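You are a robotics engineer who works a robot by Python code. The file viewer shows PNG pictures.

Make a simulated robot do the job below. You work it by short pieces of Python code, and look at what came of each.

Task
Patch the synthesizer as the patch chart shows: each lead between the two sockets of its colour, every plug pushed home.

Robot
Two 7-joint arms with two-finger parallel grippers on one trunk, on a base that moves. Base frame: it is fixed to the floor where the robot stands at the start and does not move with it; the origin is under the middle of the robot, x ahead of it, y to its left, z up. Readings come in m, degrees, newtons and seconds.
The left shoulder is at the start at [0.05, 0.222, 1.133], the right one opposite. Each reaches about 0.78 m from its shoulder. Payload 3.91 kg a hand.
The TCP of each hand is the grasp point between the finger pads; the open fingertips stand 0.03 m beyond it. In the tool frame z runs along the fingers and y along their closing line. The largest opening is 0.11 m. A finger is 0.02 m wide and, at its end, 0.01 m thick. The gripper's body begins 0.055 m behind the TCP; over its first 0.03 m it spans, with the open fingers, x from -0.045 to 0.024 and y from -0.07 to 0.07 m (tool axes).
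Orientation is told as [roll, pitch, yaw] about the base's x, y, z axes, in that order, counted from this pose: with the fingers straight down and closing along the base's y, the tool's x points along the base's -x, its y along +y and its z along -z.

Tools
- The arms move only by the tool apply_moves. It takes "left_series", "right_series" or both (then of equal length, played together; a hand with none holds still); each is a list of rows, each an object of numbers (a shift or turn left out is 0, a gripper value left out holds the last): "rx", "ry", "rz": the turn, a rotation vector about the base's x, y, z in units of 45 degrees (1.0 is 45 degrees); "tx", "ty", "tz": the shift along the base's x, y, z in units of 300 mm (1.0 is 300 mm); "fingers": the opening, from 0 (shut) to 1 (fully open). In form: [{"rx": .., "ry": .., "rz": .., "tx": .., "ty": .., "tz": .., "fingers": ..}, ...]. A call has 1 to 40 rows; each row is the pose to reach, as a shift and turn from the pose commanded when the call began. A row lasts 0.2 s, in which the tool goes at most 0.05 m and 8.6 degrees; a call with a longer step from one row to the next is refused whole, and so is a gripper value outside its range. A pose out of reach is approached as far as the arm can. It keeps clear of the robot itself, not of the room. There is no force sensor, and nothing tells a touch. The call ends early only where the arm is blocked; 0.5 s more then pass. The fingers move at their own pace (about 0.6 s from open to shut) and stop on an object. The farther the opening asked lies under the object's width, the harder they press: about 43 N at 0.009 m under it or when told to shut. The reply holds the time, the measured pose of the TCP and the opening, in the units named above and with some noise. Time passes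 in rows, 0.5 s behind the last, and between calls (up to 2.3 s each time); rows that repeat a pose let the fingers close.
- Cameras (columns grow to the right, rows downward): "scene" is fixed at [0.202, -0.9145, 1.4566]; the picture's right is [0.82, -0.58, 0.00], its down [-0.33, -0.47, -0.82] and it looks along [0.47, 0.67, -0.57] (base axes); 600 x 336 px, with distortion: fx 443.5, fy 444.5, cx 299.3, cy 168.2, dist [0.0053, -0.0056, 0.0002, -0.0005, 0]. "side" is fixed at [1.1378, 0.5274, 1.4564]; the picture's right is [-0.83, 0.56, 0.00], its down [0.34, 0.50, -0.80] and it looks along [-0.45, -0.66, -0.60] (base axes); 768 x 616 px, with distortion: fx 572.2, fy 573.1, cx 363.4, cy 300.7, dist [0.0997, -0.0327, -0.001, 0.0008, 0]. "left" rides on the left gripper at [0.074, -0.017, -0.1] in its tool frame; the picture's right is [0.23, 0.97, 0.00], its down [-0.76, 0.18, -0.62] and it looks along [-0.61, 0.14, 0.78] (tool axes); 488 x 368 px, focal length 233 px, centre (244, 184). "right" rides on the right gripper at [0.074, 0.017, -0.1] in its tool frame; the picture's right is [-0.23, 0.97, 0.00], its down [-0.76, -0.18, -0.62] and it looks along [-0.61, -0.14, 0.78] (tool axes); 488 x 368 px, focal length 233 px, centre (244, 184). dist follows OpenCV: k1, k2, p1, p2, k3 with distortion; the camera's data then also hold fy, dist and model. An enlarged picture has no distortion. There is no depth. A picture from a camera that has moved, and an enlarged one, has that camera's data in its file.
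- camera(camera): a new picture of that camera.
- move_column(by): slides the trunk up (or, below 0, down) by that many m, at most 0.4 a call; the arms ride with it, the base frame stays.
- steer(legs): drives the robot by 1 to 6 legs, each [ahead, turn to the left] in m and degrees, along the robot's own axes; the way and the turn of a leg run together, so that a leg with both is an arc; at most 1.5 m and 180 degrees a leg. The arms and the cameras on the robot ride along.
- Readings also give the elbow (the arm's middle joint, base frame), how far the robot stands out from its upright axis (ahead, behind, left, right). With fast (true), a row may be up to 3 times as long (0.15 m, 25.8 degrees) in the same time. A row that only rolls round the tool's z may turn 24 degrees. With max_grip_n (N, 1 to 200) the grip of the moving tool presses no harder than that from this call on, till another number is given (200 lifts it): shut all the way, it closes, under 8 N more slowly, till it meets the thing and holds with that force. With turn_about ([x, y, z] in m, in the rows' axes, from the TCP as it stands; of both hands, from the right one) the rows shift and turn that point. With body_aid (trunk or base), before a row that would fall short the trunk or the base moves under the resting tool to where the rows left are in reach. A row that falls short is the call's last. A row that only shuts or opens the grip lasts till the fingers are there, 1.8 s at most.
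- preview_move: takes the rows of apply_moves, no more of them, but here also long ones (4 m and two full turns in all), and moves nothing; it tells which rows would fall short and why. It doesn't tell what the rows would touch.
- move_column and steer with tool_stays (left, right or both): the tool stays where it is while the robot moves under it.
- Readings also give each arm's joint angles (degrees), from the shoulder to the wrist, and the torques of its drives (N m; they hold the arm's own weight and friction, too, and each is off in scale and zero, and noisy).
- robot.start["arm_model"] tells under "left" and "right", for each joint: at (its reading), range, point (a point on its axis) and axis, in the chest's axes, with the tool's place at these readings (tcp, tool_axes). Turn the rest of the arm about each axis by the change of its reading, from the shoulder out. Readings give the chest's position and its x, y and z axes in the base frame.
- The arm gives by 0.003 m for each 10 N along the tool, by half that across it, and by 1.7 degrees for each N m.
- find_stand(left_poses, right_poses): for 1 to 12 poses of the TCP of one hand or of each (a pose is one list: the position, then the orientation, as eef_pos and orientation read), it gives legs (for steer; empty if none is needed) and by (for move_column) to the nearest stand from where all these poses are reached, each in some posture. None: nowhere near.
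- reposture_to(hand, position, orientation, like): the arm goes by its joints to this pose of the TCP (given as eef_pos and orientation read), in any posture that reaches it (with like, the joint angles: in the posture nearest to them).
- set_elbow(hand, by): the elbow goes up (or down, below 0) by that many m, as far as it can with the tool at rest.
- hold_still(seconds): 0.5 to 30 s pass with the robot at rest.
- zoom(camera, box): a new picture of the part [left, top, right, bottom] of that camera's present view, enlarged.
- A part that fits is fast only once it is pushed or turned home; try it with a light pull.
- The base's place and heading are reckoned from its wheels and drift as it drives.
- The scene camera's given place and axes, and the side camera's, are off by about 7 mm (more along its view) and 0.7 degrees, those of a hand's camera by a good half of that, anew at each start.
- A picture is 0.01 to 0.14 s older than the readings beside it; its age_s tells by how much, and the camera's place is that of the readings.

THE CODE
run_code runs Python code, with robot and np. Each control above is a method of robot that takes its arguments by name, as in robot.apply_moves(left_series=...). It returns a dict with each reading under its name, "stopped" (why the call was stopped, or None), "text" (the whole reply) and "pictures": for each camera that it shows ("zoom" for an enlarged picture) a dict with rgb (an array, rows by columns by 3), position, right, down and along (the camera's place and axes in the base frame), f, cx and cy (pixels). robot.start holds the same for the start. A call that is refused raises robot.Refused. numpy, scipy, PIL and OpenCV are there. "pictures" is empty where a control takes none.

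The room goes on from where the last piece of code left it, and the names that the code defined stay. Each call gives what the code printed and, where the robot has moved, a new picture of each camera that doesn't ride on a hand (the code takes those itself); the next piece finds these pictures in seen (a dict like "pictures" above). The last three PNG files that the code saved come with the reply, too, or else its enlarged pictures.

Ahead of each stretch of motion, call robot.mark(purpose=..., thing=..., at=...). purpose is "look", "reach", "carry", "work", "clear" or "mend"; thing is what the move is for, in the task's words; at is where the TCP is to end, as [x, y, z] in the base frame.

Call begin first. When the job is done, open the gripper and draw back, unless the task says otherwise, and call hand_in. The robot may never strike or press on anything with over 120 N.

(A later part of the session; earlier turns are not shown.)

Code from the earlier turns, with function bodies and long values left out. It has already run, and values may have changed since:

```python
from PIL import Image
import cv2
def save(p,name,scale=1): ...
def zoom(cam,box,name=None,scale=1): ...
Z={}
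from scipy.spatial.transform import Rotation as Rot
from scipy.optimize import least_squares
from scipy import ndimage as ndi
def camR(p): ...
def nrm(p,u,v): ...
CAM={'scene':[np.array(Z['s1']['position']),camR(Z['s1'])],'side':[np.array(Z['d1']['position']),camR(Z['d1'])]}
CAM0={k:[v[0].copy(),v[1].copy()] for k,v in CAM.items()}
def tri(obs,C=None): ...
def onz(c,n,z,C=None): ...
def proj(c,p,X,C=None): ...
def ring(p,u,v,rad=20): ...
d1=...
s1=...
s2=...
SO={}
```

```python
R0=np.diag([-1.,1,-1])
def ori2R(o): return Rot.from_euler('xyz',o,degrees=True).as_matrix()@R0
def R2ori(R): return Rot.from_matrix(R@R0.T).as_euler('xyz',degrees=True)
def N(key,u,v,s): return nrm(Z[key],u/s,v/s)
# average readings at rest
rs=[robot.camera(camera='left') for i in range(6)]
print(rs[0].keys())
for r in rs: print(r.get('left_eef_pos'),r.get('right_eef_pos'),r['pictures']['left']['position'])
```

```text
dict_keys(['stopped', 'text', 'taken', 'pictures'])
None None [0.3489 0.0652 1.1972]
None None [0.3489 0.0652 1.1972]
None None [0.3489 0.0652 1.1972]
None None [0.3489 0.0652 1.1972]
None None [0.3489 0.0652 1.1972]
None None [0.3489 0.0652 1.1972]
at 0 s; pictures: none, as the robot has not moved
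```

```python
st=robot.start
PL=(np.array(st['left_eef_pos'])+np.array([0.4234,0.0827,1.1336-0.0372]))/2; PR=(np.array(st['right_eef_pos'])+np.array([0.388,-0.2578,1.1336+0.0083]))/2
hw=0.009
KN=[] # known points (cam, n, X, sigma_m)
def kn(cam,n,P,d,s=0.0008): KN.append((cam,n,P+np.array(d),s))
kn('side',N('dL',176,602,1.4),PL,[hw,-.055,-.03]);kn('side',N('dL',242,581,1.4),PL,[-hw,-.055,-.03]);kn('side',N('dL',648,821,1.4),PL,[hw,.055,-.03])
kn('side',N('dR',301,652,1.4),PR,[hw,-.055,-.03]);kn('side',N('dR',362,638,1.4),PR,[-hw,-.055,-.03]);kn('side',N('dR',628,784,1.4),PR,[hw,.055,-.03])
kn('scene',N('sL',508,449,2),PR,[-hw,.055,-.03]);kn('scene',N('sL',578,432,2),PR,[hw,.055,-.03])
kn('scene',N('sL',316,192,2),PL,[-hw,.055,-.03]);kn('scene',N('sL',368,180,2),PL,[hw,.055,-.03])
TIP={'R1':[('side',N('dA',1016,432,1.6)),('scene',N('sA',234,345,2))],
'R2':[('side',N('dA',894,523,1.6)),('scene',N('sA',278,279,2))],
'B1':[('side',N('dA',537,900,1.6)),('scene',N('sA',343,66,2))],
'B2':[('side',N('dA',739,843,1.6)),('scene',N('sA',246,93,2))],
'O1':[('side',N('dB',968,476,1.6)),('scene',N('sB',298,266,2))],
'O2':[('side',N('dB',843,547,1.6)),('scene',N('sB',412,218,2))],
'T1':[('side',N('dB',954,830,1.6)),('scene',N('sB',398,60,2))],
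'T2':[('side',N('dB',813,911,1.6)),('scene',N('sB',503,21,2))],
'N1':[('side',N('dB',330,142,1.6)),('scene',N('sB',779,550,2))],
'W1':[('side',N('dC',517,39,1.6)),('scene',N('sC',462,617,2))],
'W2':[('side',N('dC',616,48,1.6)),('scene',N('sC',330,610,2))],
'Y1':[('side',N('dC',940,471,1.6)),('scene',N('sC',238,271,2))],
'Y2':[('side',N('dC',897,552,1.6)),('scene',N('sC',324,226,2))]}
def sockX(g,k):
    x0,y0,z0,a,p,q=g
    return np.array([x0,y0,z0])+k[1]*p*np.array([np.sin(a),-np.cos(a),0])+k[0]*q*np.array([np.cos(a),np.sin(a),0])
def cams(x):
    return {c:[CAM0[c][0]+x[6*i:6*i+3],Rot.from_rotvec(x[6*i+3:6*i+6]).as_matrix()@CAM0[c][1]] for i,c in enumerate(('scene','side'))}
def rerr(C,c,n,X):
    o,R=C[c];q=(X-o)@R
    return q[:2]-n[:2]*q[2]
def res(x):
    C=cams(x);g=x[12:18];zt=x[18];r=[]
    r+=list(x[0:3]/.007)+list(x[3:6]/.012)+list(x[6:9]/.007)+list(x[9:12]/.012)
    for k in SO:
        for c,n in SO[k]: r+=list(rerr(C,c,n,sockX(g,k))/.00015)
    for c,n,X,s in KN: r+=list(rerr(C,c,n,X)/s)
    for k in TIP:
        X,e=tri(TIP[k],C)
        for c,n in TIP[k]: r+=list(rerr(C,c,n,X)/.0005)
        r.append((X[2]-zt)/.001)
    return np.array(r)
x0=np.r_[np.zeros(12),0.639,-0.2976,0.862,0.08,0.030,0.046,0.81]
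sol=least_squares(res,x0,x_scale=0.01);x=sol.x
print(x.round(5),np.sqrt((sol.fun**2).mean()))
cov=np.linalg.inv(sol.jac.T@sol.jac);print(np.sqrt(np.diag(cov)).round(5))
CAM=cams(x);G=x[12:18].copy();XB=x.copy()
for c,n,X,s in KN: print(c,(rerr(CAM,c,n,X)*1000).round(1))
for k in TIP: print(k,*[np.round(v,4) for v in tri(TIP[k])])
print(np.abs(sol.fun[12:12+2*sum(len(v) for v in SO.values())]).max()*.15)
```

```text
[ 6.0000e-03 -9.1000e-04 -5.3300e-03 -3.1200e-03 -2.4100e-03 -5.5300e-03
 -1.1500e-03  2.0700e-03 -2.3000e-04 -2.4000e-03 -2.3700e-03 -3.5500e-03
  6.4036e-01 -3.0350e-01  8.6055e-01  7.1680e-02  3.0370e-02  4.5830e-02
  8.0700e-01] 0.3480333198208107
[1.85e-03 2.23e-03 1.44e-03 6.70e-04 1.41e-03 1.72e-03 2.44e-03 1.43e-03
 1.30e-03 4.30e-04 1.19e-03 1.71e-03 6.70e-04 1.18e-03 7.20e-04 1.71e-03
 8.00e-05 1.20e-04 9.20e-04]
side [1.2 0.5]
side [-0.1  0.2]
side [-0.1 -0.5]
side [ 0.5 -0.1]
side [-0.1  0. ]
side [-0.4 -0.8]
scene [ 0.8 -0. ]
scene [-0.2 -0.1]
scene [0.5 0.2]
scene [-0.1  0.7]
R1 [ 0.8698 -0.3403  0.8068] 0.0001
R2 [ 0.9059 -0.3235  0.8069] 0.0003
B1 [ 1.0137 -0.2465  0.807 ] 0.0002
B2 [ 0.9737 -0.2398  0.8071] 0.0
O1 [ 0.5689 -0.0408  0.8072] 0.0
O2 [ 0.6096 -0.0376  0.8071] 0.0001
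T1 [0.6499 0.048  0.8071] 0.0001
T2 [0.6903 0.0497 0.8072] 0.0
N1 [ 0.6151 -0.2398  0.807 ] 0.0001
W1 [0.5743 0.0246 0.8074] 0.0003
W2 [0.5443 0.0512 0.8069] 0.0001
Y1 [0.6067 0.2665 0.8067] 0.0001
Y2 [0.6443 0.2802 0.8067] 0.0001
0.14465213410946864
at 0 s; pictures: none, as the robot has not moved
```

```python
def ortho(views,xr,yr,z,res=0.001):
    xs=np.arange(xr[1],xr[0],-res);ys=np.arange(yr[1],yr[0],-res)
    X=np.stack(list(np.meshgrid(xs,ys,indexing='ij'))+[np.full((len(xs),len(ys)),z)],-1)
    out=np.zeros(X.shape,np.uint8)
    for c,p in views:
        uv=proj(c,p,X)-0.5;h,w=p['rgb'].shape[:2]
        m=(uv[...,0]>=0)&(uv[...,0]<w-1)&(uv[...,1]>=0)&(uv[...,1]<h-1)
        im=cv2.remap(np.asarray(p['rgb'],np.uint8),uv[...,0].astype('f'),uv[...,1].astype('f'),cv2.INTER_LINEAR)
        out[m]=im[m]
    for xv in np.arange(np.ceil(xr[0]*10)/10,xr[1],.1):
        i=int(round((xr[1]-xv)/res));out[i:i+1,::4]=255;cv2.putText(out,'%.1f'%xv,(2,i-2),0,.45,(255,0,0),1)
    for yv in np.arange(np.ceil(yr[0]*10)/10,yr[1],.1):
        j=int(round((yr[1]-yv)/res));out[::4,j:j+1]=255;cv2.putText(out,'%.1f'%yv,(j+2,12),0,.45,(255,0,0),1)
    return out
Z['dall']=zoom('side',[0,0,767,615]); Z['dM']=zoom('side',[40,150,400,440]);Z['dN']=zoom('side',[290,240,700,570])
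o=ortho([('side',Z[k]) for k in('dall','dM','dN','dA','dB','dC')],(0.42,1.1),(-0.85,0.5),0.804)
Image.fromarray(o).save('a.png')
def P2(k1,a,s1,k2,b,s2): 
    x,e=tri([('side',N(k1,*a,s1)),('scene',N(k2,*b,s2))]);return x.round(4),round(e,4)
# red R1 plug along its axis (z=0.807)
for nm,uv in(('tip',(1016,432)),('front',(968,415)),('rear',(878,383)),('cone',(848,370))):
    print(nm,onz('side',N('dA',*uv,1.6),0.807).round(4))
for nm,uv in(('tip',(940,471)),('front',(901,453)),('rear',(828,420)),('cone',(799,406))):
    print(nm,onz('side',N('dC',*uv,1.6),0.807).round(4))
print({k:(Z[k]['f']) for k in('dA','dB','dC')})
Z['sch']=zoom('scene',[225,10,385,175],'b.png',2)
Z['dch']=zoom('side',[190,240,470,550],'c.png',1.4)
```

```text
tip [ 0.8698 -0.3399  0.807 ]
front [ 0.8763 -0.3524  0.807 ]
rear [ 0.8887 -0.3761  0.807 ]
cone [ 0.8925 -0.385   0.807 ]
tip [0.6069 0.2667 0.807 ]
front [0.6117 0.2542 0.807 ]
rear [0.6211 0.2306 0.807 ]
cone [0.6246 0.2208 0.807 ]
{'dA': 2948.3, 'dB': 2713.9, 'dC': 1496.2}
at 0 s; pictures: a.png, b.png, c.png
```

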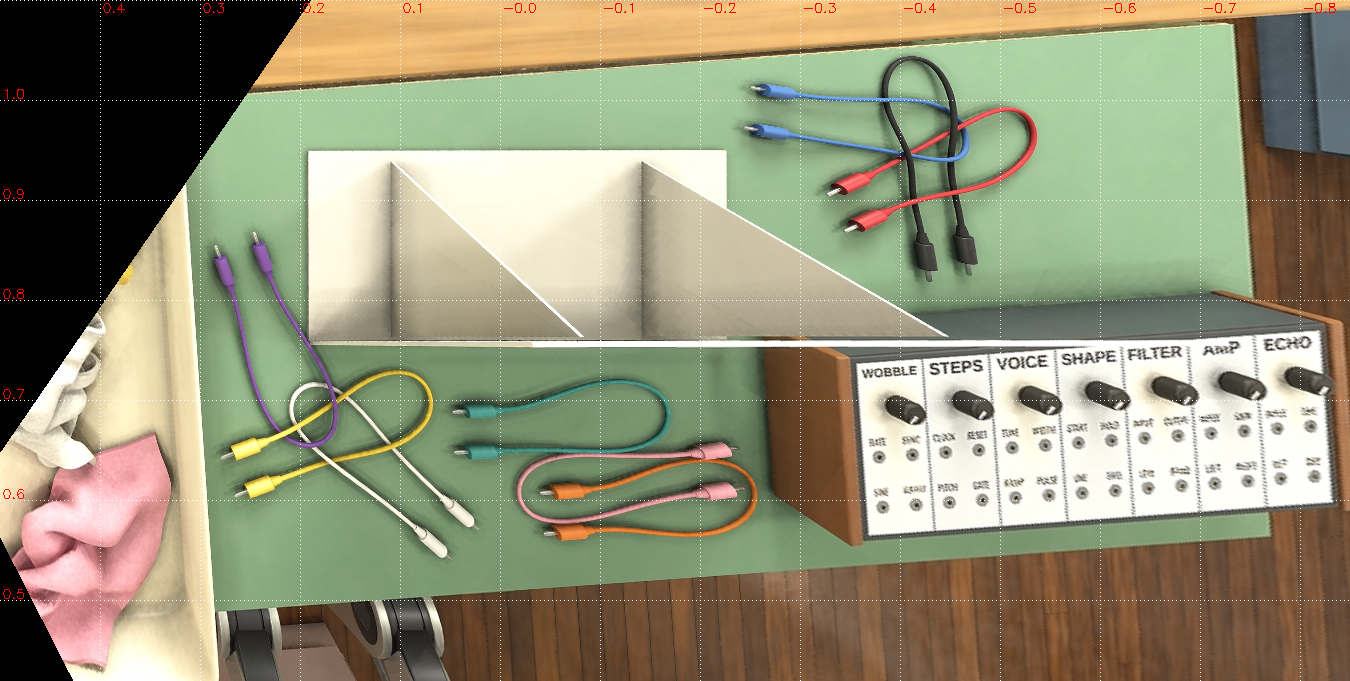

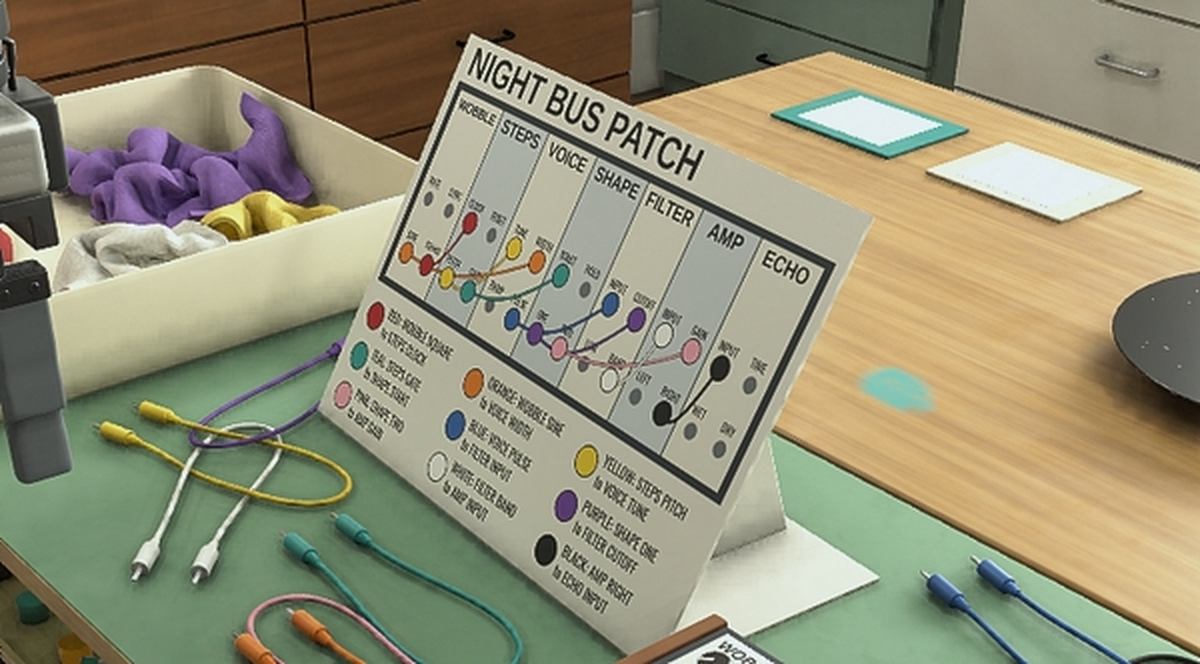

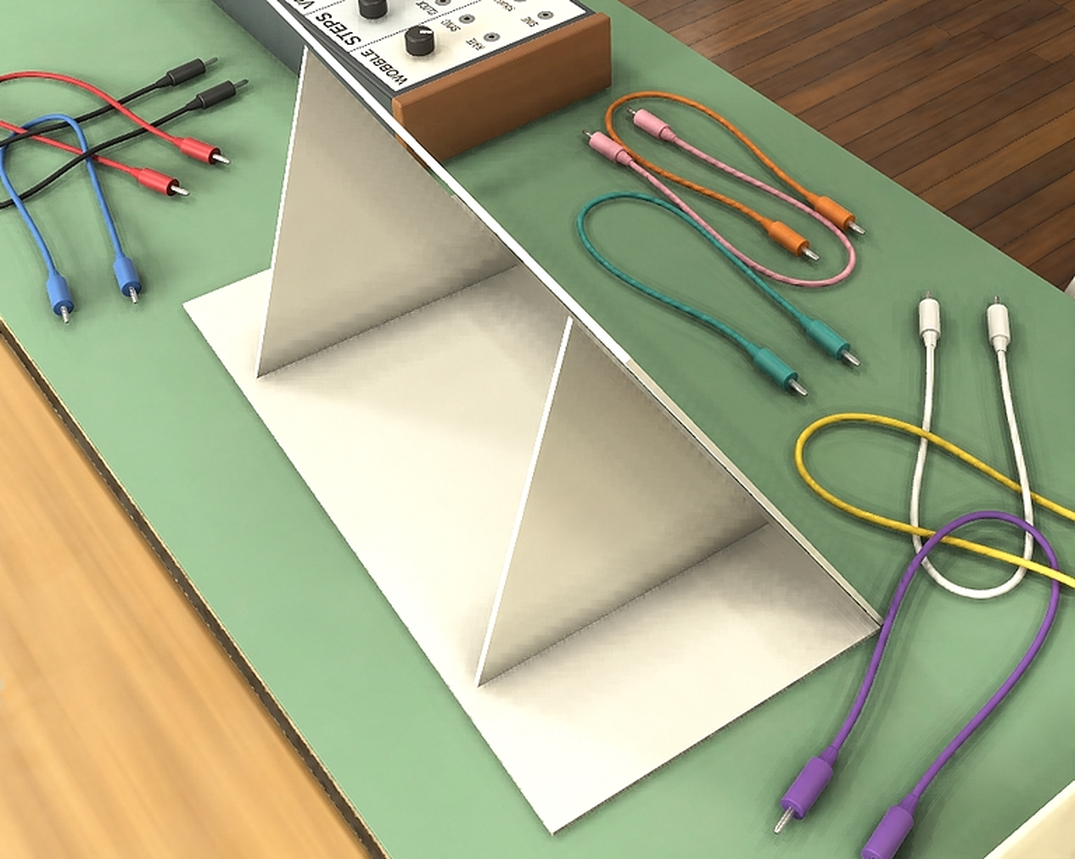

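```python
Z['x1']=zoom('side',[480,150,767,450],'a.png',1.2)
Z['x2']=zoom('scene',[0,150,330,335],'b.png',1.8)
for lp in ([[0.95,-0.45,0.83,0,-30,0]],[[1.04,-0.41,0.83,0,0,0]],[[0.95,-0.45,0.83,0,0,0]],[[0.9,-0.45,0.83,0,0,0]],[[0.97,-0.53,0.83,0,-40,-20],[0.66,0.19,0.83,0,0,0]]):
    try:
        r=robot.find_stand(left_poses=lp); print(lp,r['text'])
    except Exception as e: print(e)
r=robot.find_stand(left_poses=[[0.97,-0.53,0.83,0,-40,-20],[0.66,0.19,0.83,0,0,0],[0.68,-0.62,1.12,0,-40,-60]],right_poses=[[0.62,-0.3,0.89,0,-45,10],[0.69,-0.66,0.89,0,-45,10]]);print(r)
```

```text
[[0.95, -0.45, 0.83, 0, -30, 0]] legs: [[0.0, -59.0], [0.4373, 0.0], [0.0, -1.0]]
by: 0.0
[[1.04, -0.41, 0.83, 0, 0, 0]] legs: [[0.0, -49.1], [1.4887, 0.0], [0.0, 49.1]]
by: -0.1
[[0.95, -0.45, 0.83, 0, 0, 0]] legs: [[0.0, -63.4], [0.5031, 0.0], [0.0, 3.4]]
by: -0.1
[[0.9, -0.45, 0.83, 0, 0, 0]] legs: [[0.0, -63.4], [0.5031, 0.0], [0.0, 3.4]]
by: -0.1
[[0.97, -0.53, 0.83, 0, -40, -20], [0.66, 0.19, 0.83, 0, 0, 0]] legs: [[0.0, -59.0], [0.4373, 0.0], [0.0, -1.0]]
by: -0.1
{'stopped': None, 'text': 'legs: [[0.0, -59.0], [0.4373, 0.0], [0.0, 29.0]]\nby: -0.1', 'legs': [[0.0, -59.0], [0.4373, 0.0], [0.0, 29.0]], 'by': -0.1, 'pictures': {}}
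at 0 s; pictures: scene, side, a.png, b.png
```

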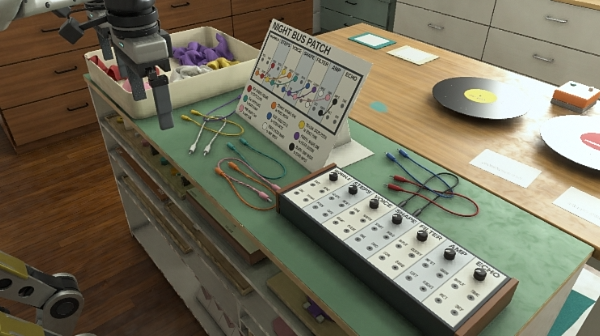

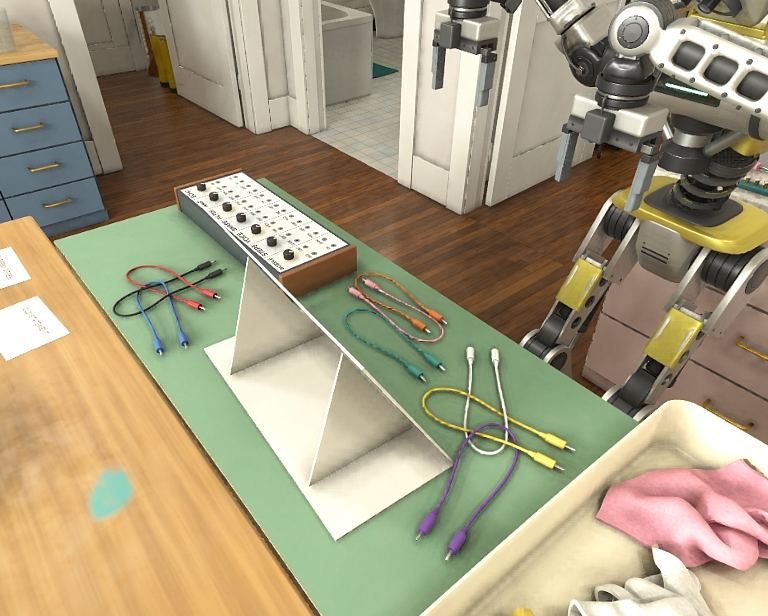

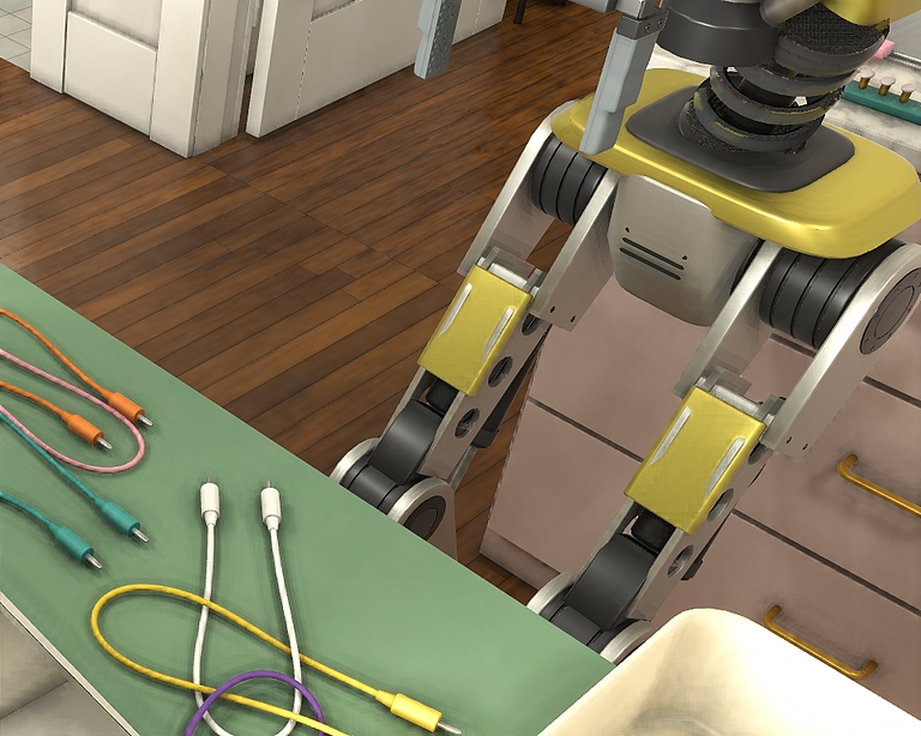

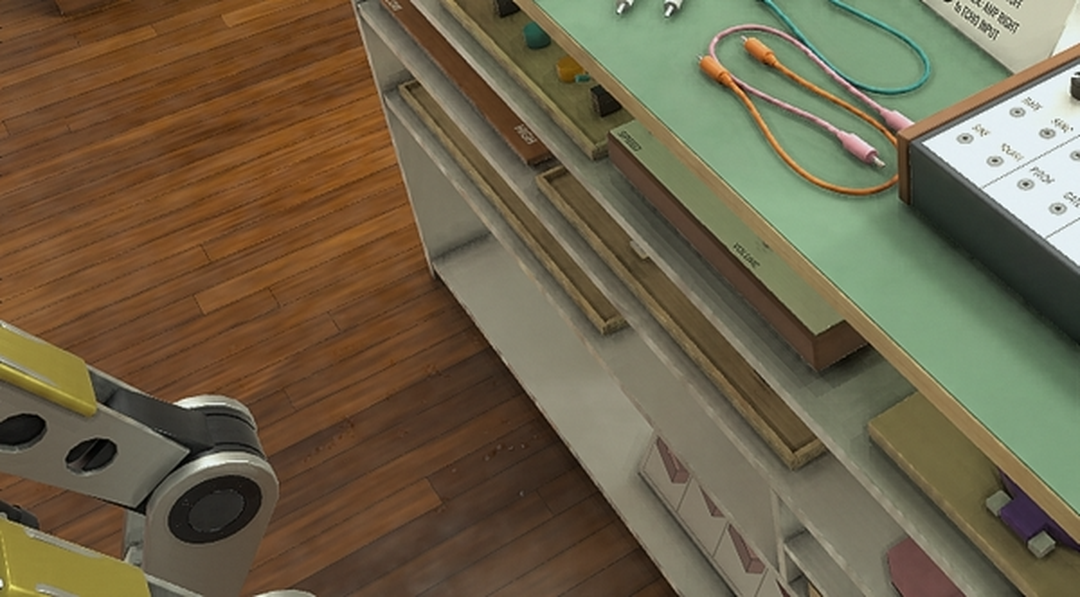

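```python
def ony(c,n,y):
    o,R=CAM[c];d=R@n;return o+d*(y-o[1])/d[1]
for y in (0.08,0.1,0.12,0.15): print('left knee inner hub',y,ony('scene',N('x2',210,510,1.8),y).round(3),'front',ony('scene',N('x2',277,490,1.8),y).round(3))
for y in (-0.08,-0.1,-0.12,-0.15): print('right knee inner hub',y,ony('side',N('x1',423,517,1.2),y).round(3))
for y in (0.15,0.18,0.2,0.22): print('left hip outer',y,ony('side',N('x1',893,310,1.2),y).round(3))
print('chart top R',P2('dM',(0,0),1,'sch',(872,216),2) if 0 else '')
def onx(c,n,xv):
    o,R=CAM[c];d=R@n;return o+d*(xv-o[0])/d[0]
print('chart top right',ony('scene',N('sch',872,216,2),-0.226).round(3),'top left',ony('scene',N('sch',472,35,2),0.191).round(3))
print('tub corner', [onz('scene',N('sL',470,397,2),z).round(3) for z in(.88,.9,.92)], 'bottom',onz('scene',N('sL',520,565,2),.8).round(3),onz('scene',N('sL',1190,362,2),.8).round(3))
print('tub rim side',[ (onz('side',N('dC',1228,335,1.6),z).round(3),onz('side',N('dC',490,980,1.6),z).round(3)) for z in(.88,.9,.92)])
AM=st['arm_model']
def fk(h,q):
    m=AM[h];T=np.eye(4);pts=[];axs=[]
    for i in range(7):
        p=np.array(m['point'][i]);a=np.array(m['axis'][i]);a=a/np.linalg.norm(a)
        pts.append(T[:3,:3]@p+T[:3,3]);axs.append(T[:3,:3]@a)
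        R=Rot.from_rotvec(a*np.radians(q[i]-m['at'][i])).as_matrix();M=np.eye(4);M[:3,:3]=R;M[:3,3]=p-R@p;T=T@M
    return T[:3,:3]@np.array(m['tcp'])+T[:3,3],T[:3,:3]@np.array(m['tool_axes']).T,np.array(pts),np.array(axs)
for h in('left','right'):
    q=np.array(AM[h]['at']);q[3]=2;P,R,pts,_=fk(h,q);print(h,'max wrist',np.linalg.norm(pts[5]-pts[1]))
    for e in (10,20,30,45,144):
        q[3]=e;P,R,pts,_=fk(h,q);print(e,np.linalg.norm(pts[5]-pts[1]))
```

```text
left knee inner hub 0.08 [0.136 0.08  0.447] front [0.187 0.08  0.436]
left knee inner hub 0.1 [0.135 0.1   0.427] front [0.187 0.1   0.416]
left knee inner hub 0.12 [0.133 0.12  0.407] front [0.186 0.12  0.395]
left knee inner hub 0.15 [0.131 0.15  0.377] front [0.186 0.15  0.365]
right knee inner hub -0.08 [ 0.13  -0.08   0.455]
right knee inner hub -0.1 [ 0.097 -0.1    0.422]
right knee inner hub -0.12 [ 0.064 -0.12   0.389]
right knee inner hub -0.15 [ 0.015 -0.15   0.34 ]
left hip outer 0.15 [-0.129  0.15   0.741]
left hip outer 0.18 [-0.028  0.18   0.798]
left hip outer 0.2 [0.038 0.2   0.836]
left hip outer 0.22 [0.105 0.22  0.873]
chart top R 
chart top right [ 0.908 -0.226  1.064] top left [0.907 0.191 1.065]
tub corner [array([0.498, 0.348, 0.88 ]), array([0.488, 0.303, 0.9  ]), array([0.478, 0.259, 0.92 ])] bottom [0.499 0.328 0.8  ] [0.872 0.344 0.8  ]
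tub rim side [(array([0.549, 0.313, 0.88 ]), array([0.882, 0.336, 0.88 ])), (array([0.57, 0.32, 0.9 ]), array([0.891, 0.343, 0.9  ])), (array([0.59 , 0.328, 0.92 ]), array([0.9 , 0.35, 0.92]))]
left max wrist 0.5861606314460123
10 0.5868124851179285
20 0.5836090003626473
30 0.5759650959241417
45 0.5563099615293216
144 0.219205005649017
right max wrist 0.5862386219282999
10 0.5868858935386775
20 0.5836762037889679
30 0.5760256086071603
45 0.5563596421801933
144 0.21917477673084773
at 0 s; pictures: none, as the robot has not moved
```

```python
def Rz(d): return Rot.from_euler('z',d,degrees=True).as_matrix()
def TR(head,tilt,flip=False):
    # fingers point along heading, tilted from straight down by tilt; camera under (flip: on top)
    R=Rz(head)@Rot.from_euler('y',-tilt,degrees=True).as_matrix()@R0
    return R@Rz(180) if flip else R
def rodr(a,t):
    K=np.array([[0,-a[2],a[1]],[a[2],0,-a[0]],[-a[1],a[0],0]]);return np.eye(3)+np.sin(t)*K+(1-np.cos(t))*K@K
MM={h:dict(p=np.array(AM[h]['point']),a=np.array(AM[h]['axis'])/np.linalg.norm(AM[h]['axis'],axis=1)[:,None],at=np.array(AM[h]['at']),tcp=np.array(AM[h]['tcp']),ax=camR(dict(zip(('right','down','along'),AM[h]['tool_axes']))),rng=np.array(AM[h]['range'])) for h in AM}
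def fk(h,q):
    m=MM[h];R=np.eye(3);t=np.zeros(3);pts=np.zeros((7,3));axs=np.zeros((7,3))
    for i in range(7):
        pts[i]=R@m['p'][i]+t;axs[i]=R@m['a'][i]
        Q=rodr(m['a'][i],np.radians(q[i]-m['at'][i]));t=t+R@(m['p'][i]-Q@m['p'][i]);R=R@Q
    return R@m['tcp']+t,R@m['ax'],pts,axs
def ik(h,P,R,q0,it=60,center=0.3):
    m=MM[h];q=np.array(q0,float);lo,hi=m['rng'].T;mid=(lo+hi)/2;hr=(hi-lo)/2
    for k in range(it):
        p,r,pts,axs=fk(h,q)
        e=np.r_[P-p,0.3*Rot.from_matrix(R@r.T).as_rotvec()]
        J=np.r_[np.cross(axs,p-pts).T,0.3*axs.T]
        Ji=J.T@np.linalg.inv(J@J.T+1e-4*np.eye(6))
        u=(q-mid)/hr
        dq=Ji@e+(np.eye(7)-Ji@J)@(-center*u**5*(k<it-8))
        dq*=min(1,0.3/np.abs(dq).max())
        q=np.clip(q+np.degrees(dq),lo,hi)
    p,r,pts,axs=fk(h,q)
    err=np.linalg.norm(np.r_[P-p,0.3*Rot.from_matrix(R@r.T).as_rotvec()])
    return q,err,np.minimum(q-lo,hi-q).min(),pts
def toChest(stand,P,R):
    x,y,hd,z=stand;Q=Rz(-hd);return Q@(np.array(P)-[x,y,z]),Q@R
rng=np.random.default_rng(0)
def best(h,stand,P,R,n=8,seed=None):
    Pc,Rc=toChest(stand,P,R);lo,hi=MM[h]['rng'].T;out=[]
    for i in range(n):
        q0=(MM[h]['at'] if seed is None else seed) if i==0 else lo+(hi-lo)*rng.uniform(.2,.8,7)
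        q,e,mg,pts=ik(h,Pc,Rc,q0)
        if e<1e-3: out.append((mg,q,Rz(stand[2])@pts[3]+[stand[0],stand[1],stand[3]]))
    return sorted(out,key=lambda a:-a[0])
tests=[('left',(0.92,-0.48,0.83),TR(-50,35)),('left',(0.945,-0.465,0.83),TR(0,35)),('left',(0.99,-0.385,0.83),TR(0,40)),
('left',(0.57,-0.19,0.83),TR(-90,25)),('left',(0.71,-0.1,0.83),TR(-90,10)),('left',(0.66,0.1,0.83),TR(-60,0)),('left',(0.69,0.22,0.83),TR(30,25)),
('left',(0.66,-0.3,1.15),TR(-70,45)),('left',(0.66,-0.3,1.15),TR(-50,65)),('left',(0.66,-0.6,1.15),TR(-60,45)),
('right',(0.625,-0.3,0.895),TR(10,45)),('right',(0.69,-0.66,0.895),TR(10,45)),('right',(0.6,-0.3,1.0),TR(10,45))]
for stand in [(0.2,-0.36,-30,1.133),(0.21,-0.28,-30,1.133)]:
    print(stand)
    for h,P,R in tests:
        b=best(h,stand,P,R,6)
        print(' ',h,P,R2ori(R).round(0),[(round(x[0]),x[1].round(0).tolist(),x[2].round(2).tolist()) for x in b[:1]],len(b))
```

```text
(0.2, -0.36, -30, 1.133)
  left (0.92, -0.48, 0.83) [  0. -35. -50.] [(43, [66.0, 28.0, -66.0, 45.0, 71.0, -48.0, -8.0], [0.63, -0.21, 1.03])] 3
  left (0.945, -0.465, 0.83) [  0. -35.   0.] [(31, [61.0, 9.0, -29.0, 33.0, 6.0, -63.0, 44.0], [0.6, -0.3, 1.0])] 5
  left (0.99, -0.385, 0.83) [  0. -40.   0.] [(33, [71.0, 26.0, -81.0, 35.0, 47.0, -48.0, 55.0], [0.64, -0.23, 1.05])] 4
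  left (0.57, -0.19, 0.83) [ -0. -25. -90.] [(10, [49.0, 108.0, -91.0, 134.0, -91.0, 33.0, 138.0], [0.45, 0.09, 1.18])] 3
  left (0.71, -0.1, 0.83) [  0. -10. -90.] [(31, [-31.0, 66.0, 28.0, 103.0, 77.0, -84.0, -59.0], [0.45, 0.07, 1.03])] 3
  left (0.66, 0.1, 0.83) [  0.   0. -60.] [(35, [92.0, 32.0, 112.0, 91.0, 89.0, 66.0, 28.0], [0.65, -0.16, 1.13])] 5
  left (0.69, 0.22, 0.83) [ -0. -25.  30.] [(34, [52.0, 38.0, 105.0, 79.0, -38.0, -81.0, -61.0], [0.6, -0.11, 0.99])] 6
  left (0.66, -0.3, 1.15) [ -0. -45. -70.] [(18, [101.0, 91.0, -66.0, 126.0, 111.0, -73.0, 1.0], [0.52, 0.06, 1.14])] 2
  left (0.66, -0.3, 1.15) [ -0. -65. -50.] [(0, [83.0, 105.0, -55.0, 144.0, -95.0, 45.0, -149.0], [0.45, 0.09, 1.15])] 5
  left (0.66, -0.6, 1.15) [  0. -45. -60.] [(42, [104.0, 29.0, -78.0, 100.0, 75.0, -73.0, 45.0], [0.64, -0.21, 1.2])] 3
  right (0.625, -0.3, 0.895) [  0. -45.  10.] [(3, [60.0, -20.0, -89.0, 87.0, 20.0, -78.0, 65.0], [0.4, -0.59, 1.0])] 5
  right (0.69, -0.66, 0.895) [  0. -45.  10.] [(50, [77.0, 27.0, -91.0, 88.0, 56.0, -42.0, 32.0], [0.3, -0.81, 1.07])] 2
  right (0.6, -0.3, 1.0) [  0. -45.  10.] [(3, [90.0, -20.0, -90.0, 96.0, 46.0, -80.0, 80.0], [0.43, -0.61, 1.13])] 3
(0.21, -0.28, -30, 1.133)
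  left (0.92, -0.48, 0.83) [  0. -35. -50.] [(21, [70.0, 10.0, -63.0, 23.0, 68.0, -47.0, -12.0], [0.63, -0.22, 1.04])] 3
  left (0.945, -0.465, 0.83) [  0. -35.   0.] [] 0
  left (0.99, -0.385, 0.83) [  0. -40.   0.] [] 0
  left (0.57, -0.19, 0.83) [ -0. -25. -90.] [(5, [-29.0, 44.0, 14.0, 139.0, -119.0, 85.0, 146.0], [0.39, 0.11, 0.94])] 4
  left (0.71, -0.1, 0.83) [  0. -10. -90.] [(34, [27.0, 89.0, -50.0, 110.0, 88.0, -62.0, -40.0], [0.53, 0.13, 1.12])] 4
  left (0.66, 0.1, 0.83) [  0.   0. -60.] [(34, [39.0, 113.0, -81.0, 107.0, 99.0, -47.0, -38.0], [0.45, 0.16, 1.21])] 5
  left (0.69, 0.22, 0.83) [ -0. -25.  30.] [(36, [76.0, 28.0, 111.0, 99.0, -50.0, -72.0, -77.0], [0.65, -0.1, 1.06])] 6
  left (0.66, -0.3, 1.15) [ -0. -45. -70.] [(17, [83.0, 71.0, -47.0, 127.0, 97.0, -77.0, 18.0], [0.6, 0.07, 1.13])] 3
  left (0.66, -0.3, 1.15) [ -0. -65. -50.] [] 0
  left (0.66, -0.6, 1.15) [  0. -45. -60.] [(38, [113.0, 15.0, -92.0, 84.0, -99.0, 62.0, -133.0], [0.63, -0.2, 1.25])] 4
  right (0.625, -0.3, 0.895) [  0. -45.  10.] [(18, [54.0, -5.0, -82.0, 101.0, 18.0, -80.0, 56.0], [0.37, -0.58, 0.96])] 5
  right (0.69, -0.66, 0.895) [  0. -45.  10.] [(41, [44.0, 18.0, -33.0, 82.0, 45.0, -67.0, -9.0], [0.28, -0.67, 0.94])] 2
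  right (0.6, -0.3, 1.0) [  0. -45.  10.] [(19, [92.0, -4.0, -91.0, 110.0, 47.0, -78.0, 80.0], [0.42, -0.61, 1.14])] 3
at 0 s; pictures: none, as the robot has not moved
```

```python
def sh(stand,h):
    x,y,hd,z=stand;return Rz(hd)@np.array([0.05,0.2222 if h=='left' else -0.2222,0])+[x,y,z]
qR=[54,-5,-82,101,18,-80,56];qL=[70,30,-66,60,-100,55,0]
rows=[]
for hd in(0,-10,-20,-30,-40):
  for y in(-0.26,-0.31,-0.36,-0.41):
    # farthest-back x at which the left arm still reaches the far heap
    for x in np.arange(0.1,0.33,0.01):
        stand=(x,y,hd,1.11);S=sh(stand,'left')
        d=max(np.linalg.norm(np.array(P)-0.19*R[:,2]-S) for P,R in(((0.92,-0.48,0.83),TR(-60,40)),((0.945,-0.465,0.83),TR(0,42)),((0.975,-0.385,0.83),TR(0,42))))
        if d<0.57:break
    knee=x+0.205*np.cos(np.radians(hd))-0.16*np.sin(np.radians(hd))
    o=[]
    for P,R in(((0.625,-0.3,0.895),TR(15,45)),((0.6,-0.33,1.0),TR(15,45)),((0.69,-0.66,0.895),TR(0,45))):
        Pc,Rc=toChest(stand,P,R);q,e,mg,pts=ik('right',Pc,Rc,qR);o.append((round(mg),round(e,3),pts[5][:2].round(2).tolist()))
    o2=[]
    for P,R in(((0.66,-0.3,1.17),TR(-70,35,1)),((0.66,-0.6,1.17),TR(-60,40,1))):
        Pc,Rc=toChest(stand,P,R);q,e,mg,pts=ik('left',Pc,Rc,qL);o2.append((round(mg),round(e,3)))
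    print(hd,y,round(x,2),'knee',round(knee,2),'R',o,'L',o2)
```

```text
0 -0.26 0.32 knee 0.52 R [(0, np.float64(0.015), [0.18, -0.07]), (0, np.float64(0.107), [0.21, -0.08]), (11, np.float64(0.0), [0.24, -0.4])] L [(34, np.float64(0.0)), (0, np.float64(0.093))]
0 -0.31 0.32 knee 0.52 R [(6, np.float64(0.0), [0.18, -0.02]), (0, np.float64(0.036), [0.17, -0.04]), (4, np.float64(0.0), [0.24, -0.35])] L [(29, np.float64(0.0)), (3, np.float64(0.0))]
0 -0.36 0.32 knee 0.52 R [(12, np.float64(0.0), [0.18, 0.03]), (5, np.float64(0.0), [0.15, -0.0]), (0, np.float64(0.004), [0.24, -0.3])] L [(26, np.float64(0.0)), (13, np.float64(0.0))]
0 -0.41 0.29 knee 0.49 R [(16, np.float64(0.0), [0.21, 0.08]), (17, np.float64(0.0), [0.18, 0.05]), (3, np.float64(0.0), [0.27, -0.25])] L [(31, np.float64(0.0)), (22, np.float64(0.0))]
-10 -0.26 0.32 knee 0.55 R [(4, np.float64(0.0), [0.19, -0.04]), (0, np.float64(0.053), [0.2, -0.06]), (16, np.float64(0.0), [0.3, -0.35])] L [(27, np.float64(0.0)), (2, np.float64(0.0))]
-10 -0.31 0.32 knee 0.55 R [(12, np.float64(0.0), [0.18, 0.01]), (1, np.float64(0.0), [0.16, -0.03]), (11, np.float64(0.0), [0.29, -0.3])] L [(22, np.float64(0.0)), (13, np.float64(0.0))]
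-10 -0.36 0.28 knee 0.51 R [(20, np.float64(0.0), [0.21, 0.06]), (15, np.float64(0.0), [0.19, 0.03]), (15, np.float64(0.0), [0.32, -0.25])] L [(26, np.float64(0.0)), (24, np.float64(0.0))]
-10 -0.41 0.25 knee 0.48 R [(14, np.float64(0.0), [0.23, 0.12]), (17, np.float64(0.0), [0.21, 0.08]), (19, np.float64(0.0), [0.34, -0.19])] L [(31, np.float64(0.0)), (33, np.float64(0.0))]
-20 -0.26 0.31 knee 0.56 R [(12, np.float64(0.0), [0.2, -0.01]), (1, np.float64(0.0), [0.19, -0.04]), (26, np.float64(0.0), [0.37, -0.29])] L [(21, np.float64(0.0)), (14, np.float64(0.0))]
-20 -0.31 0.27 knee 0.52 R [(25, np.float64(0.0), [0.22, 0.05]), (15, np.float64(0.0), [0.21, 0.02]), (29, np.float64(0.0), [0.39, -0.23])] L [(23, np.float64(0.0)), (25, np.float64(0.0))]
-20 -0.36 0.23 knee 0.48 R [(15, np.float64(0.0), [0.24, 0.11]), (20, np.float64(0.0), [0.23, 0.08]), (35, np.float64(0.0), [0.41, -0.17])] L [(29, np.float64(0.0)), (36, np.float64(0.0))]
-20 -0.41 0.21 knee 0.46 R [(5, np.float64(0.0), [0.24, 0.17]), (10, np.float64(0.0), [0.23, 0.13]), (38, np.float64(0.0), [0.41, -0.12])] L [(26, np.float64(0.0)), (44, np.float64(0.0))]
-30 -0.26 0.26 knee 0.52 R [(27, np.float64(0.0), [0.24, 0.05]), (18, np.float64(0.0), [0.23, 0.01]), (46, np.float64(0.0), [0.46, -0.2])] L [(22, np.float64(0.0)), (28, np.float64(0.0))]
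-30 -0.31 0.22 knee 0.48 R [(15, np.float64(0.0), [0.25, 0.12]), (21, np.float64(0.0), [0.24, 0.08]), (51, np.float64(0.0), [0.47, -0.14])] L [(25, np.float64(0.0)), (39, np.float64(0.0))]
-30 -0.36 0.19 knee 0.45 R [(4, np.float64(0.0), [0.25, 0.17]), (11, np.float64(0.0), [0.25, 0.14]), (45, np.float64(0.0), [0.47, -0.08])] L [(24, np.float64(0.0)), (42, np.float64(0.0))]
-30 -0.41 0.17 knee 0.43 R [(0, np.float64(0.074), [0.28, 0.2]), (0, np.float64(0.0), [0.24, 0.19]), (37, np.float64(0.0), [0.46, -0.02])] L [(19, np.float64(0.0)), (41, np.float64(0.0))]
-40 -0.26 0.21 knee 0.47 R [(14, np.float64(0.0), [0.27, 0.13]), (21, np.float64(0.0), [0.27, 0.09]), (40, np.float64(0.0), [0.52, -0.08])] L [(23, np.float64(0.0)), (41, np.float64(0.0))]
-40 -0.31 0.17 knee 0.43 R [(2, np.float64(0.0), [0.27, 0.19]), (9, np.float64(0.0), [0.27, 0.15]), (30, np.float64(0.0), [0.52, -0.02])] L [(20, np.float64(0.0)), (40, np.float64(0.0))]
-40 -0.36 0.15 knee 0.41 R [(0, np.float64(0.104), [0.3, 0.2]), (0, np.float64(0.019), [0.26, 0.2]), (23, np.float64(0.0), [0.5, 0.03])] L [(17, np.float64(0.0)), (38, np.float64(0.0))]
-40 -0.41 0.14 knee 0.4 R [(0, np.float64(0.204), [0.32, 0.2]), (0, np.float64(0.122), [0.3, 0.2]), (17, np.float64(0.0), [0.48, 0.08])] L [(32, np.float64(0.0)), (37, np.float64(0.0))]
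at 0 s; pictures: none, as the robot has not moved
```

```python
print('drawers behind',onz('side',N('x1',490,556,1.2),0).round(2),onz('side',N('x1',545,590,1.2),0).round(2))
DIM=dict(rb=0.0065,lb=0.026,rp=0.00175,lp=0.014)
def unit(v): v=np.asarray(v,float);return v/np.linalg.norm(v)
def plug_samples(F,a,o,D=None,parts='sfrpt',srange=(0.002,0.024)):
    D=D or DIM;rb,lb,rp,lp=D['rb'],D['lb'],D['rp'],D['lp']
    w=o-F;wa=w@a;wp=w-wa*a;d=np.linalg.norm(wp);e1=wp/d;e2=np.cross(a,e1)
    P=[];Nn=[];K=[]
    def side(r,ss,k):
        c=r/d;s=np.sqrt(1-c*c)
        for sg in(1,-1):
            n=c*e1+sg*s*e2
            for t in ss: P.append(F+t*a+r*n);Nn.append(n);K.append(k)
    if 's' in parts: side(rb,-np.linspace(*srange,12),0)
    if 'p' in parts:
        t0=0.002 if wa>0 else min(lp-0.004,max(0.002,rb*abs(wa)/d+0.001))
        side(rp,np.linspace(t0,lp-0.0025,6),1)
    if 'f' in parts:
        sg=-1 if wa>0 else 1
        for ph in np.radians([-65,-55,-45,-35,-25,25,35,45,55,65]):
            n=sg*np.cos(ph)*e1+np.sin(ph)*e2;X=F+(rb-.0002)*n;t=np.cross(a,n);m=unit(np.cross(t,X-o));m*=np.sign(m@a)
            P.append(X);Nn.append(m);K.append(2)
    if 'r' in parts:
        sg=1 if wa>-lb else -1
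        for ph in np.radians([-65,-55,-45,45,55,65]):
            n=sg*np.cos(ph)*e1+np.sin(ph)*e2;X=F-(lb-.0002)*a+(rb-.0003)*n;t=np.cross(a,n);m=unit(np.cross(t,X-o));m*=-np.sign(m@a)
            P.append(X);Nn.append(m);K.append(3)
    if 't' in parts:
        C=F+(lp-rp)*a;v=unit(C-o);u=unit(a-(a@v)*v);s=np.cross(v,u)
        for ph in np.radians([-45,-15,15,45]):
            n=np.cos(ph)*u+np.sin(ph)*s;P.append(C+rp*n);Nn.append(n);K.append(4)
    return np.array(P),np.array(Nn),np.array(K)
def pose_of(c): return CAM[c] if isinstance(c,str) else c
def prep(p):
    if 'lab' not in p:
        im=cv2.cvtColor(np.asarray(p['rgb'],np.uint8),cv2.COLOR_RGB2LAB).astype('f');im[...,0]*=0.6
        p['lab']=cv2.GaussianBlur(im,(0,0),0.8)
    return p['lab']
def profiles(c,p,P,Nn,rngm,n=41):
    ts=np.linspace(-rngm,rngm,n)
    uv=proj(c,p,P[:,None,:]+ts[None,:,None]*Nn[:,None,:])-0.5
    v=cv2.remap(prep(p),uv[...,0].astype('f'),uv[...,1].astype('f'),cv2.INTER_LINEAR,borderMode=cv2.BORDER_REPLICATE)
    g=np.linalg.norm(np.gradient(v,axis=1),axis=2)/(ts[1]-ts[0])/1000
    return ts,g
def plug_score(views,F,a,tol=0.0006):
    s=0;n=0
    for v in views:
        c,p=v[:2];kw=v[2] if len(v)>2 else {}
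        P,Nn,K=plug_samples(F,a,pose_of(c)[0],**kw);ts,g=profiles(c,p,P,Nn,tol,7)
        s+=np.minimum(g.max(1),30).sum();n+=len(P)
    return s/n
def fit_plug(views,F,a,sched=(.003,.002,.0012,.0008,.0006),dims=False,wa=0.0):
    F=np.array(F,float);a=unit(a);D=dict(DIM);a0=a.copy()
    for rg in sched:
        E=[]
        for v in views:
            c,p=v[:2];kw=v[2] if len(v)>2 else {};o=pose_of(c)[0]
            P,Nn,K=plug_samples(F,a,o,D,**kw);ts,g=profiles(c,p,P,Nn,rg)
            gw=g*np.exp(-0.5*(ts/(rg*0.9))**2);i=np.clip(gw.argmax(1),2,len(ts)-3);ar=np.arange(len(P))
            gm=np.stack([g[ar,i+k] for k in range(-2,3)],1);ww=gm**3+1e-9;t=(ww*np.stack([ts[i+k] for k in range(-2,3)],1)).sum(1)/ww.sum(1)
            E.append((o,kw,P+t[:,None]*Nn,Nn,np.clip(g[ar,i]/25,0.05,1)))
        b1=unit(np.cross(a,[0.3,0.5,0.2]));b2=np.cross(a,b1)
        def un(x):
            DD=dict(D)
            if dims: DD=dict(rb=D['rb']+x[5],lb=D['lb']+x[6],rp=D['rp']+x[7],lp=D['lp']+x[8])
            return F+x[:3],unit(a+x[3]*50*b1+x[4]*50*b2),DD
        def rs(x):
            F2,a2,DD=un(x);r=[]
            for o,kw,Q,Nn,w in E:
                P,_,_=plug_samples(F2,a2,o,DD,**kw);r.append(((P-Q)*Nn).sum(1)*w)
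            return np.r_[np.concatenate(r),(a2-a0)*wa]
        x=np.zeros(9 if dims else 5);r0=rs(x);J=np.stack([(rs(x+1e-6*np.eye(len(x))[k])-r0)/1e-6 for k in range(len(x))],1)
        for it in range(8):
            r=r0+J@x;w=1/(1+(r/(rg*0.2))**2);x=-np.linalg.solve(J.T@(J*w[:,None])+1e-3*np.eye(len(x)),J.T@(w*r0))
        F,a,D=un(x)
    return (F,a,D) if dims else (F,a)
def overlay(views,F,a,name='a.png',size=420,half=0.035,extra=None):
    T=[]
    for v in views:
        c,p=v[:2];kw=v[2] if len(v)>2 else {};o=pose_of(c)[0];C=F-0.006*a
        uv=proj(c,p,C);k=size/(2*half*p['f']/((C-o)@pose_of(c)[1][:,2]))
        M=np.array([[k,0,size/2-k*(uv[0]-.5)-.5],[0,k,size/2-k*(uv[1]-.5)-.5]])
        im=cv2.warpAffine(np.asarray(p['rgb'],np.uint8),M,(size,size),flags=cv2.INTER_CUBIC)
        P,_,_=plug_samples(F,a,o,**kw)
        for q in (proj(c,p,P)-uv)*k+size/2-.5: cv2.circle(im,(int(q[0]*8),int(q[1]*8)),9,(0,255,0),-1,cv2.LINE_AA,3)
        if extra is not None:
            for q in (proj(c,p,np.atleast_2d(extra))-uv)*k+size/2-.5: cv2.circle(im,(int(q[0]*8),int(q[1]*8)),11,(255,0,255),-1,cv2.LINE_AA,3)
        T.append(im)
    out=np.hstack(T)
    if name: Image.fromarray(out).save(name)
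    return out
ims=[]
for k,V,a in(('O2',[('side',Z['dB']),('scene',Z['sB'])],[0,1,0]),('T1',[('side',Z['dB']),('scene',Z['sB'])],[0,1,0]),('R1',[('side',Z['dA']),('scene',Z['sA'])],[-.46,.89,0])):
    a=unit(a);F=tri(TIP[k])[0]-0.014*a
    F,a,D=fit_plug(V,F,a,dims=True);print(k,F.round(4),a.round(3),{x:round(y*1000,2) for x,y in D.items()},plug_score(V,F,a))
    ims.append(overlay(V,F,a,None,size=330))
Image.fromarray(np.vstack(ims)).save('a.png')
```

```text
drawers behind [-0.34 -0.25  0.  ] [-0.35 -0.16  0.  ]
O2 [ 0.6107 -0.0506  0.8071] [-0.084  0.996  0.019] {'rb': np.float64(5.89), 'lb': np.float64(25.5), 'rp': np.float64(1.36), 'lp': np.float64(13.3)} 23.773125452654703
T1 [0.6508 0.0356 0.8077] [-0.018  1.     0.01 ] {'rb': np.float64(5.41), 'lb': np.float64(25.97), 'rp': np.float64(1.3), 'lp': np.float64(13.11)} 12.829602499093328
R1 [ 0.8755 -0.3525  0.8066] [-0.454  0.891 -0.014] {'rb': np.float64(5.88), 'lb': np.float64(25.59), 'rp': np.float64(1.32), 'lp': np.float64(12.35)} 24.5908516459167
at 0 s; pictures: a.png
```

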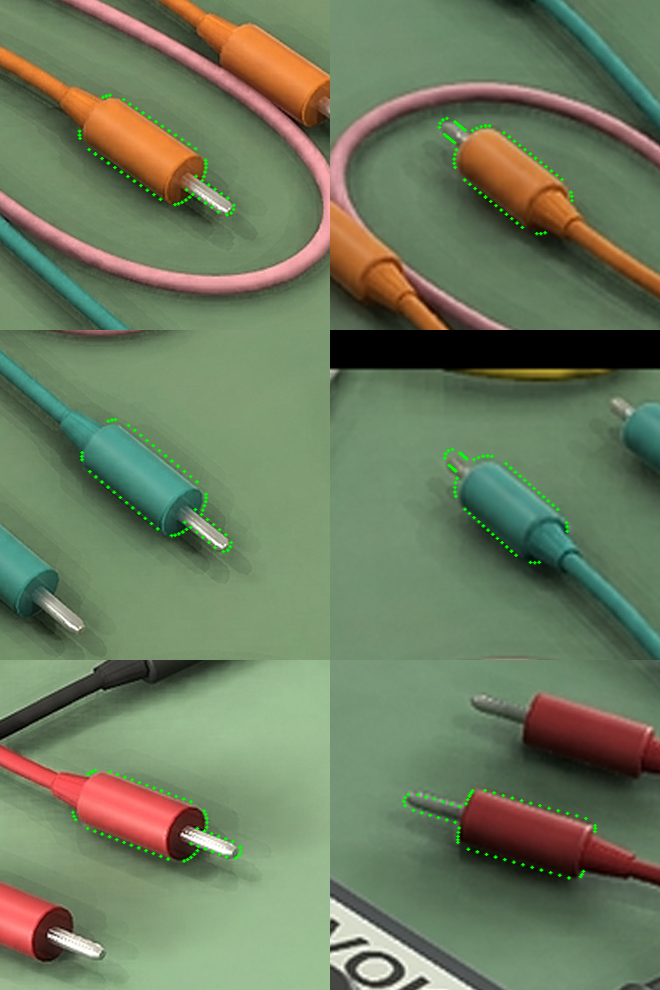

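```python
def zoomat(cam,X,half=0.04):
    # enlarged picture centred on a world point
    base=robot.start['pictures'][cam] if cam in('scene','side') else None
    if base is not None:
        o,R=CAM[cam];q=(np.asarray(X)-o)@R;n=q[:2]/q[2];r2=n@n;k=base['dist'];n=n*(1+k[0]*r2+k[1]*r2*r2)
        f,cx,cy=base['f'],base['cx'],base['cy'];H,W=base['rgb'].shape[:2]
    else:
        o,R=HC(cam);q=(np.asarray(X)-o)@R;n=q[:2]/q[2];f,cx,cy,H,W=233,244,184,368,488
    u,v=cx+f*n[0],cy+f*n[1];hh=max(half*f/q[2],H/12);hw=hh*W/H
    u=np.clip(u,hw,W-hw) if hw<W/2 else W/2;v=np.clip(v,hh,H-hh) if hh<H/2 else H/2
    return zoom(cam,[int(max(0,u-hw)),int(max(0,v-hh)),int(min(W-1,u+hw)),int(min(H-1,v+hh))])
p=zoomat('side',[0.63,0.25,0.807]);print(p['f'])
for k,a in(('Y1',[-.37,.93,0]),('Y2',[-.35,.93,0])):
    a=unit(a);F=tri(TIP[k])[0]-0.014*a;V=[('side',p),('scene',zoomat('scene',F))]
    F,a,D=fit_plug(V,F,a,dims=True);print(k,F.round(4),a.round(3),{x:round(y*1000,2) for x,y in D.items()},plug_score(V,F,a))
overlay(V,F,a,'a.png',size=600,half=0.03)
p2=zoomat('scene',sockX(G,(0,11)));uv=proj('scene',p2,sockX(G,(0,11))).astype(int)
Image.fromarray(p2['rgb'][uv[1]-30:uv[1]+30,uv[0]-40:uv[0]+40]).resize((640,480),Image.BICUBIC).save('b.png');print(p2['f'],np.linalg.norm(sockX(G,(0,11))-CAM['scene'][0]),(sockX(G,(0,11))-CAM['scene'][0])@CAM['scene'][1])
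```

```text
3455.1
Y1 [0.6119 0.2539 0.8064] [-0.339  0.941 -0.012] {'rb': np.float64(6.01), 'lb': np.float64(25.27), 'rp': np.float64(0.36), 'lp': np.float64(14.05)} 25.710118567304953
Y2 [0.6493 0.2676 0.8062] [-0.359  0.933 -0.035] {'rb': np.float64(5.96), 'lb': np.float64(25.38), 'rp': np.float64(0.7), 'lp': np.float64(13.98)} 24.705023994403227
2635.6 0.7967404389837942 [0.20730036 0.20163954 0.74240379]
at 0 s; pictures: a.png, b.png
```

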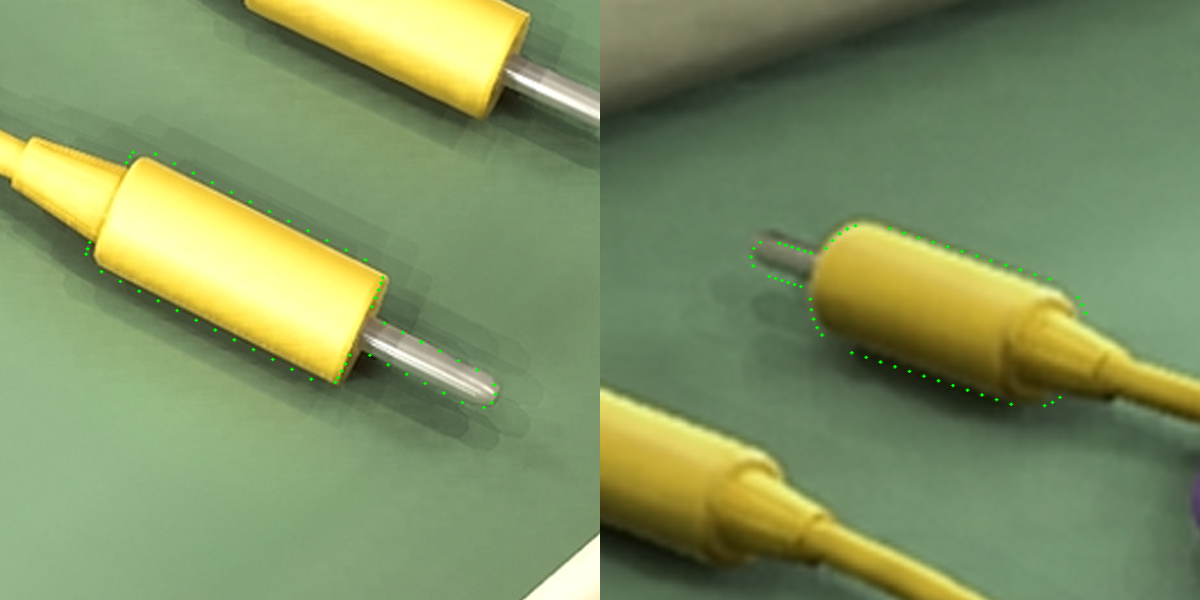

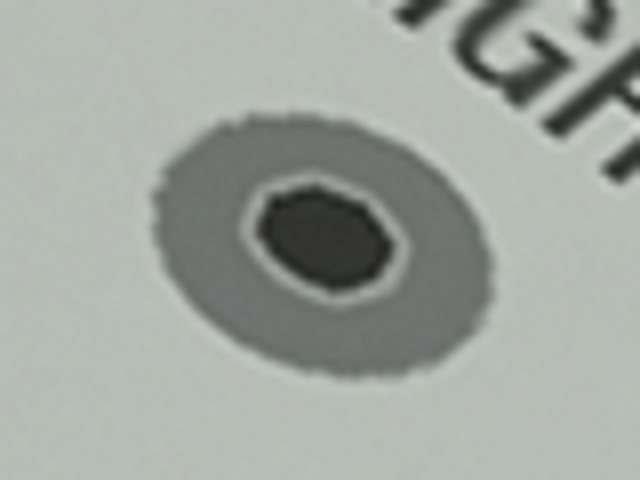

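```python
DIM.update(rb=0.006,lb=0.0255,rp=0.0017,lp=0.014)
ZT=0.8007
HS=('left','right')
LAST={};CMD={};OFF={h:[] for h in HS};LOG=[]
def take(r,reset=()):
    LAST.update({k:v for k,v in r.items() if k not in('pictures',)})
    for h in HS:
        P=np.array(r[h+'_eef_pos']);R=ori2R(r[h+'_orientation'])
        if h in reset or h not in CMD: CMD[h]=[P,R]
    LOG.append(({k:v for k,v in r.items() if k not in('pictures','text')},{h:[c.copy() for c in CMD[h]] for h in HS}))
    if r.get('stopped'): print('STOPPED:',r['stopped'])
    return r
def dev(h):
    P=np.array(LAST[h+'_eef_pos']);R=ori2R(LAST[h+'_orientation'])
    return ((P-CMD[h][0])*1000).round(1),np.degrees(Rot.from_matrix(R@CMD[h][1].T).as_rotvec()).round(1)
def status(hs=HS):
    for h in hs: print(h,LAST[h+'_eef_pos'],LAST[h+'_orientation'],'w',LAST[h+'_width'],'q',np.round(LAST[h+'_joint angles']).astype(int).tolist(),'elb',np.round(LAST[h+'_elbow'],2),'dev',*dev(h))
    print('t',LAST['time_s'],'base',LAST['robot x, y, heading'],'chest z',LAST['chest position'][2])
take(st)
robot.mark(purpose='reach',thing='the synthesizer and the orange lead',at=[0.56,-0.395,1.095])
r=take(robot.steer(legs=[[0.2,-82],[0.1,0],[0.02,50]]),HS)
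print(r['text'])
```

```text
time_s: 6.9
left_eef_pos: [0.5754, -0.3718, 1.0953]
left_orientation: [0.0, 0.1, -30.5]
left_width: 0.11
left_joint angles: [103.1, 26.4, -78.0, 94.6, -76.3, 106.5, -108.6]
left_joint torques: [10.65, -0.75, 8.68, -1.74, -0.01, 0.01, 0.02]
left_elbow: [0.6117, -0.0989, 1.1981]
right_eef_pos: [0.3706, -0.6463, 1.1403]
right_orientation: [0.0, -0.1, -30.6]
right_width: 0.1099
right_joint angles: [-20.8, 137.5, 36.2, 103.6, -46.2, 85.5, -144.3]
right_joint torques: [8.22, 4.31, 3.73, -3.6, 0.02, -0.03, -0.01]
right_elbow: [0.0792, -0.6597, 1.3374]
trunk travel left (down, up): [-0.375, 0.107]
robot x, y, heading: [0.1653, -0.2272, -30.5]
stands out: [0.468, 0.293, 0.401, 0.49]
chest position: [0.1695, -0.2277, 1.1333]
chest axes: [[0.861, -0.5086, -0.0001], [0.5086, 0.861, 0.0002], [0.0, -0.0002, 1.0]]
at 7 s; pictures: scene, side
```

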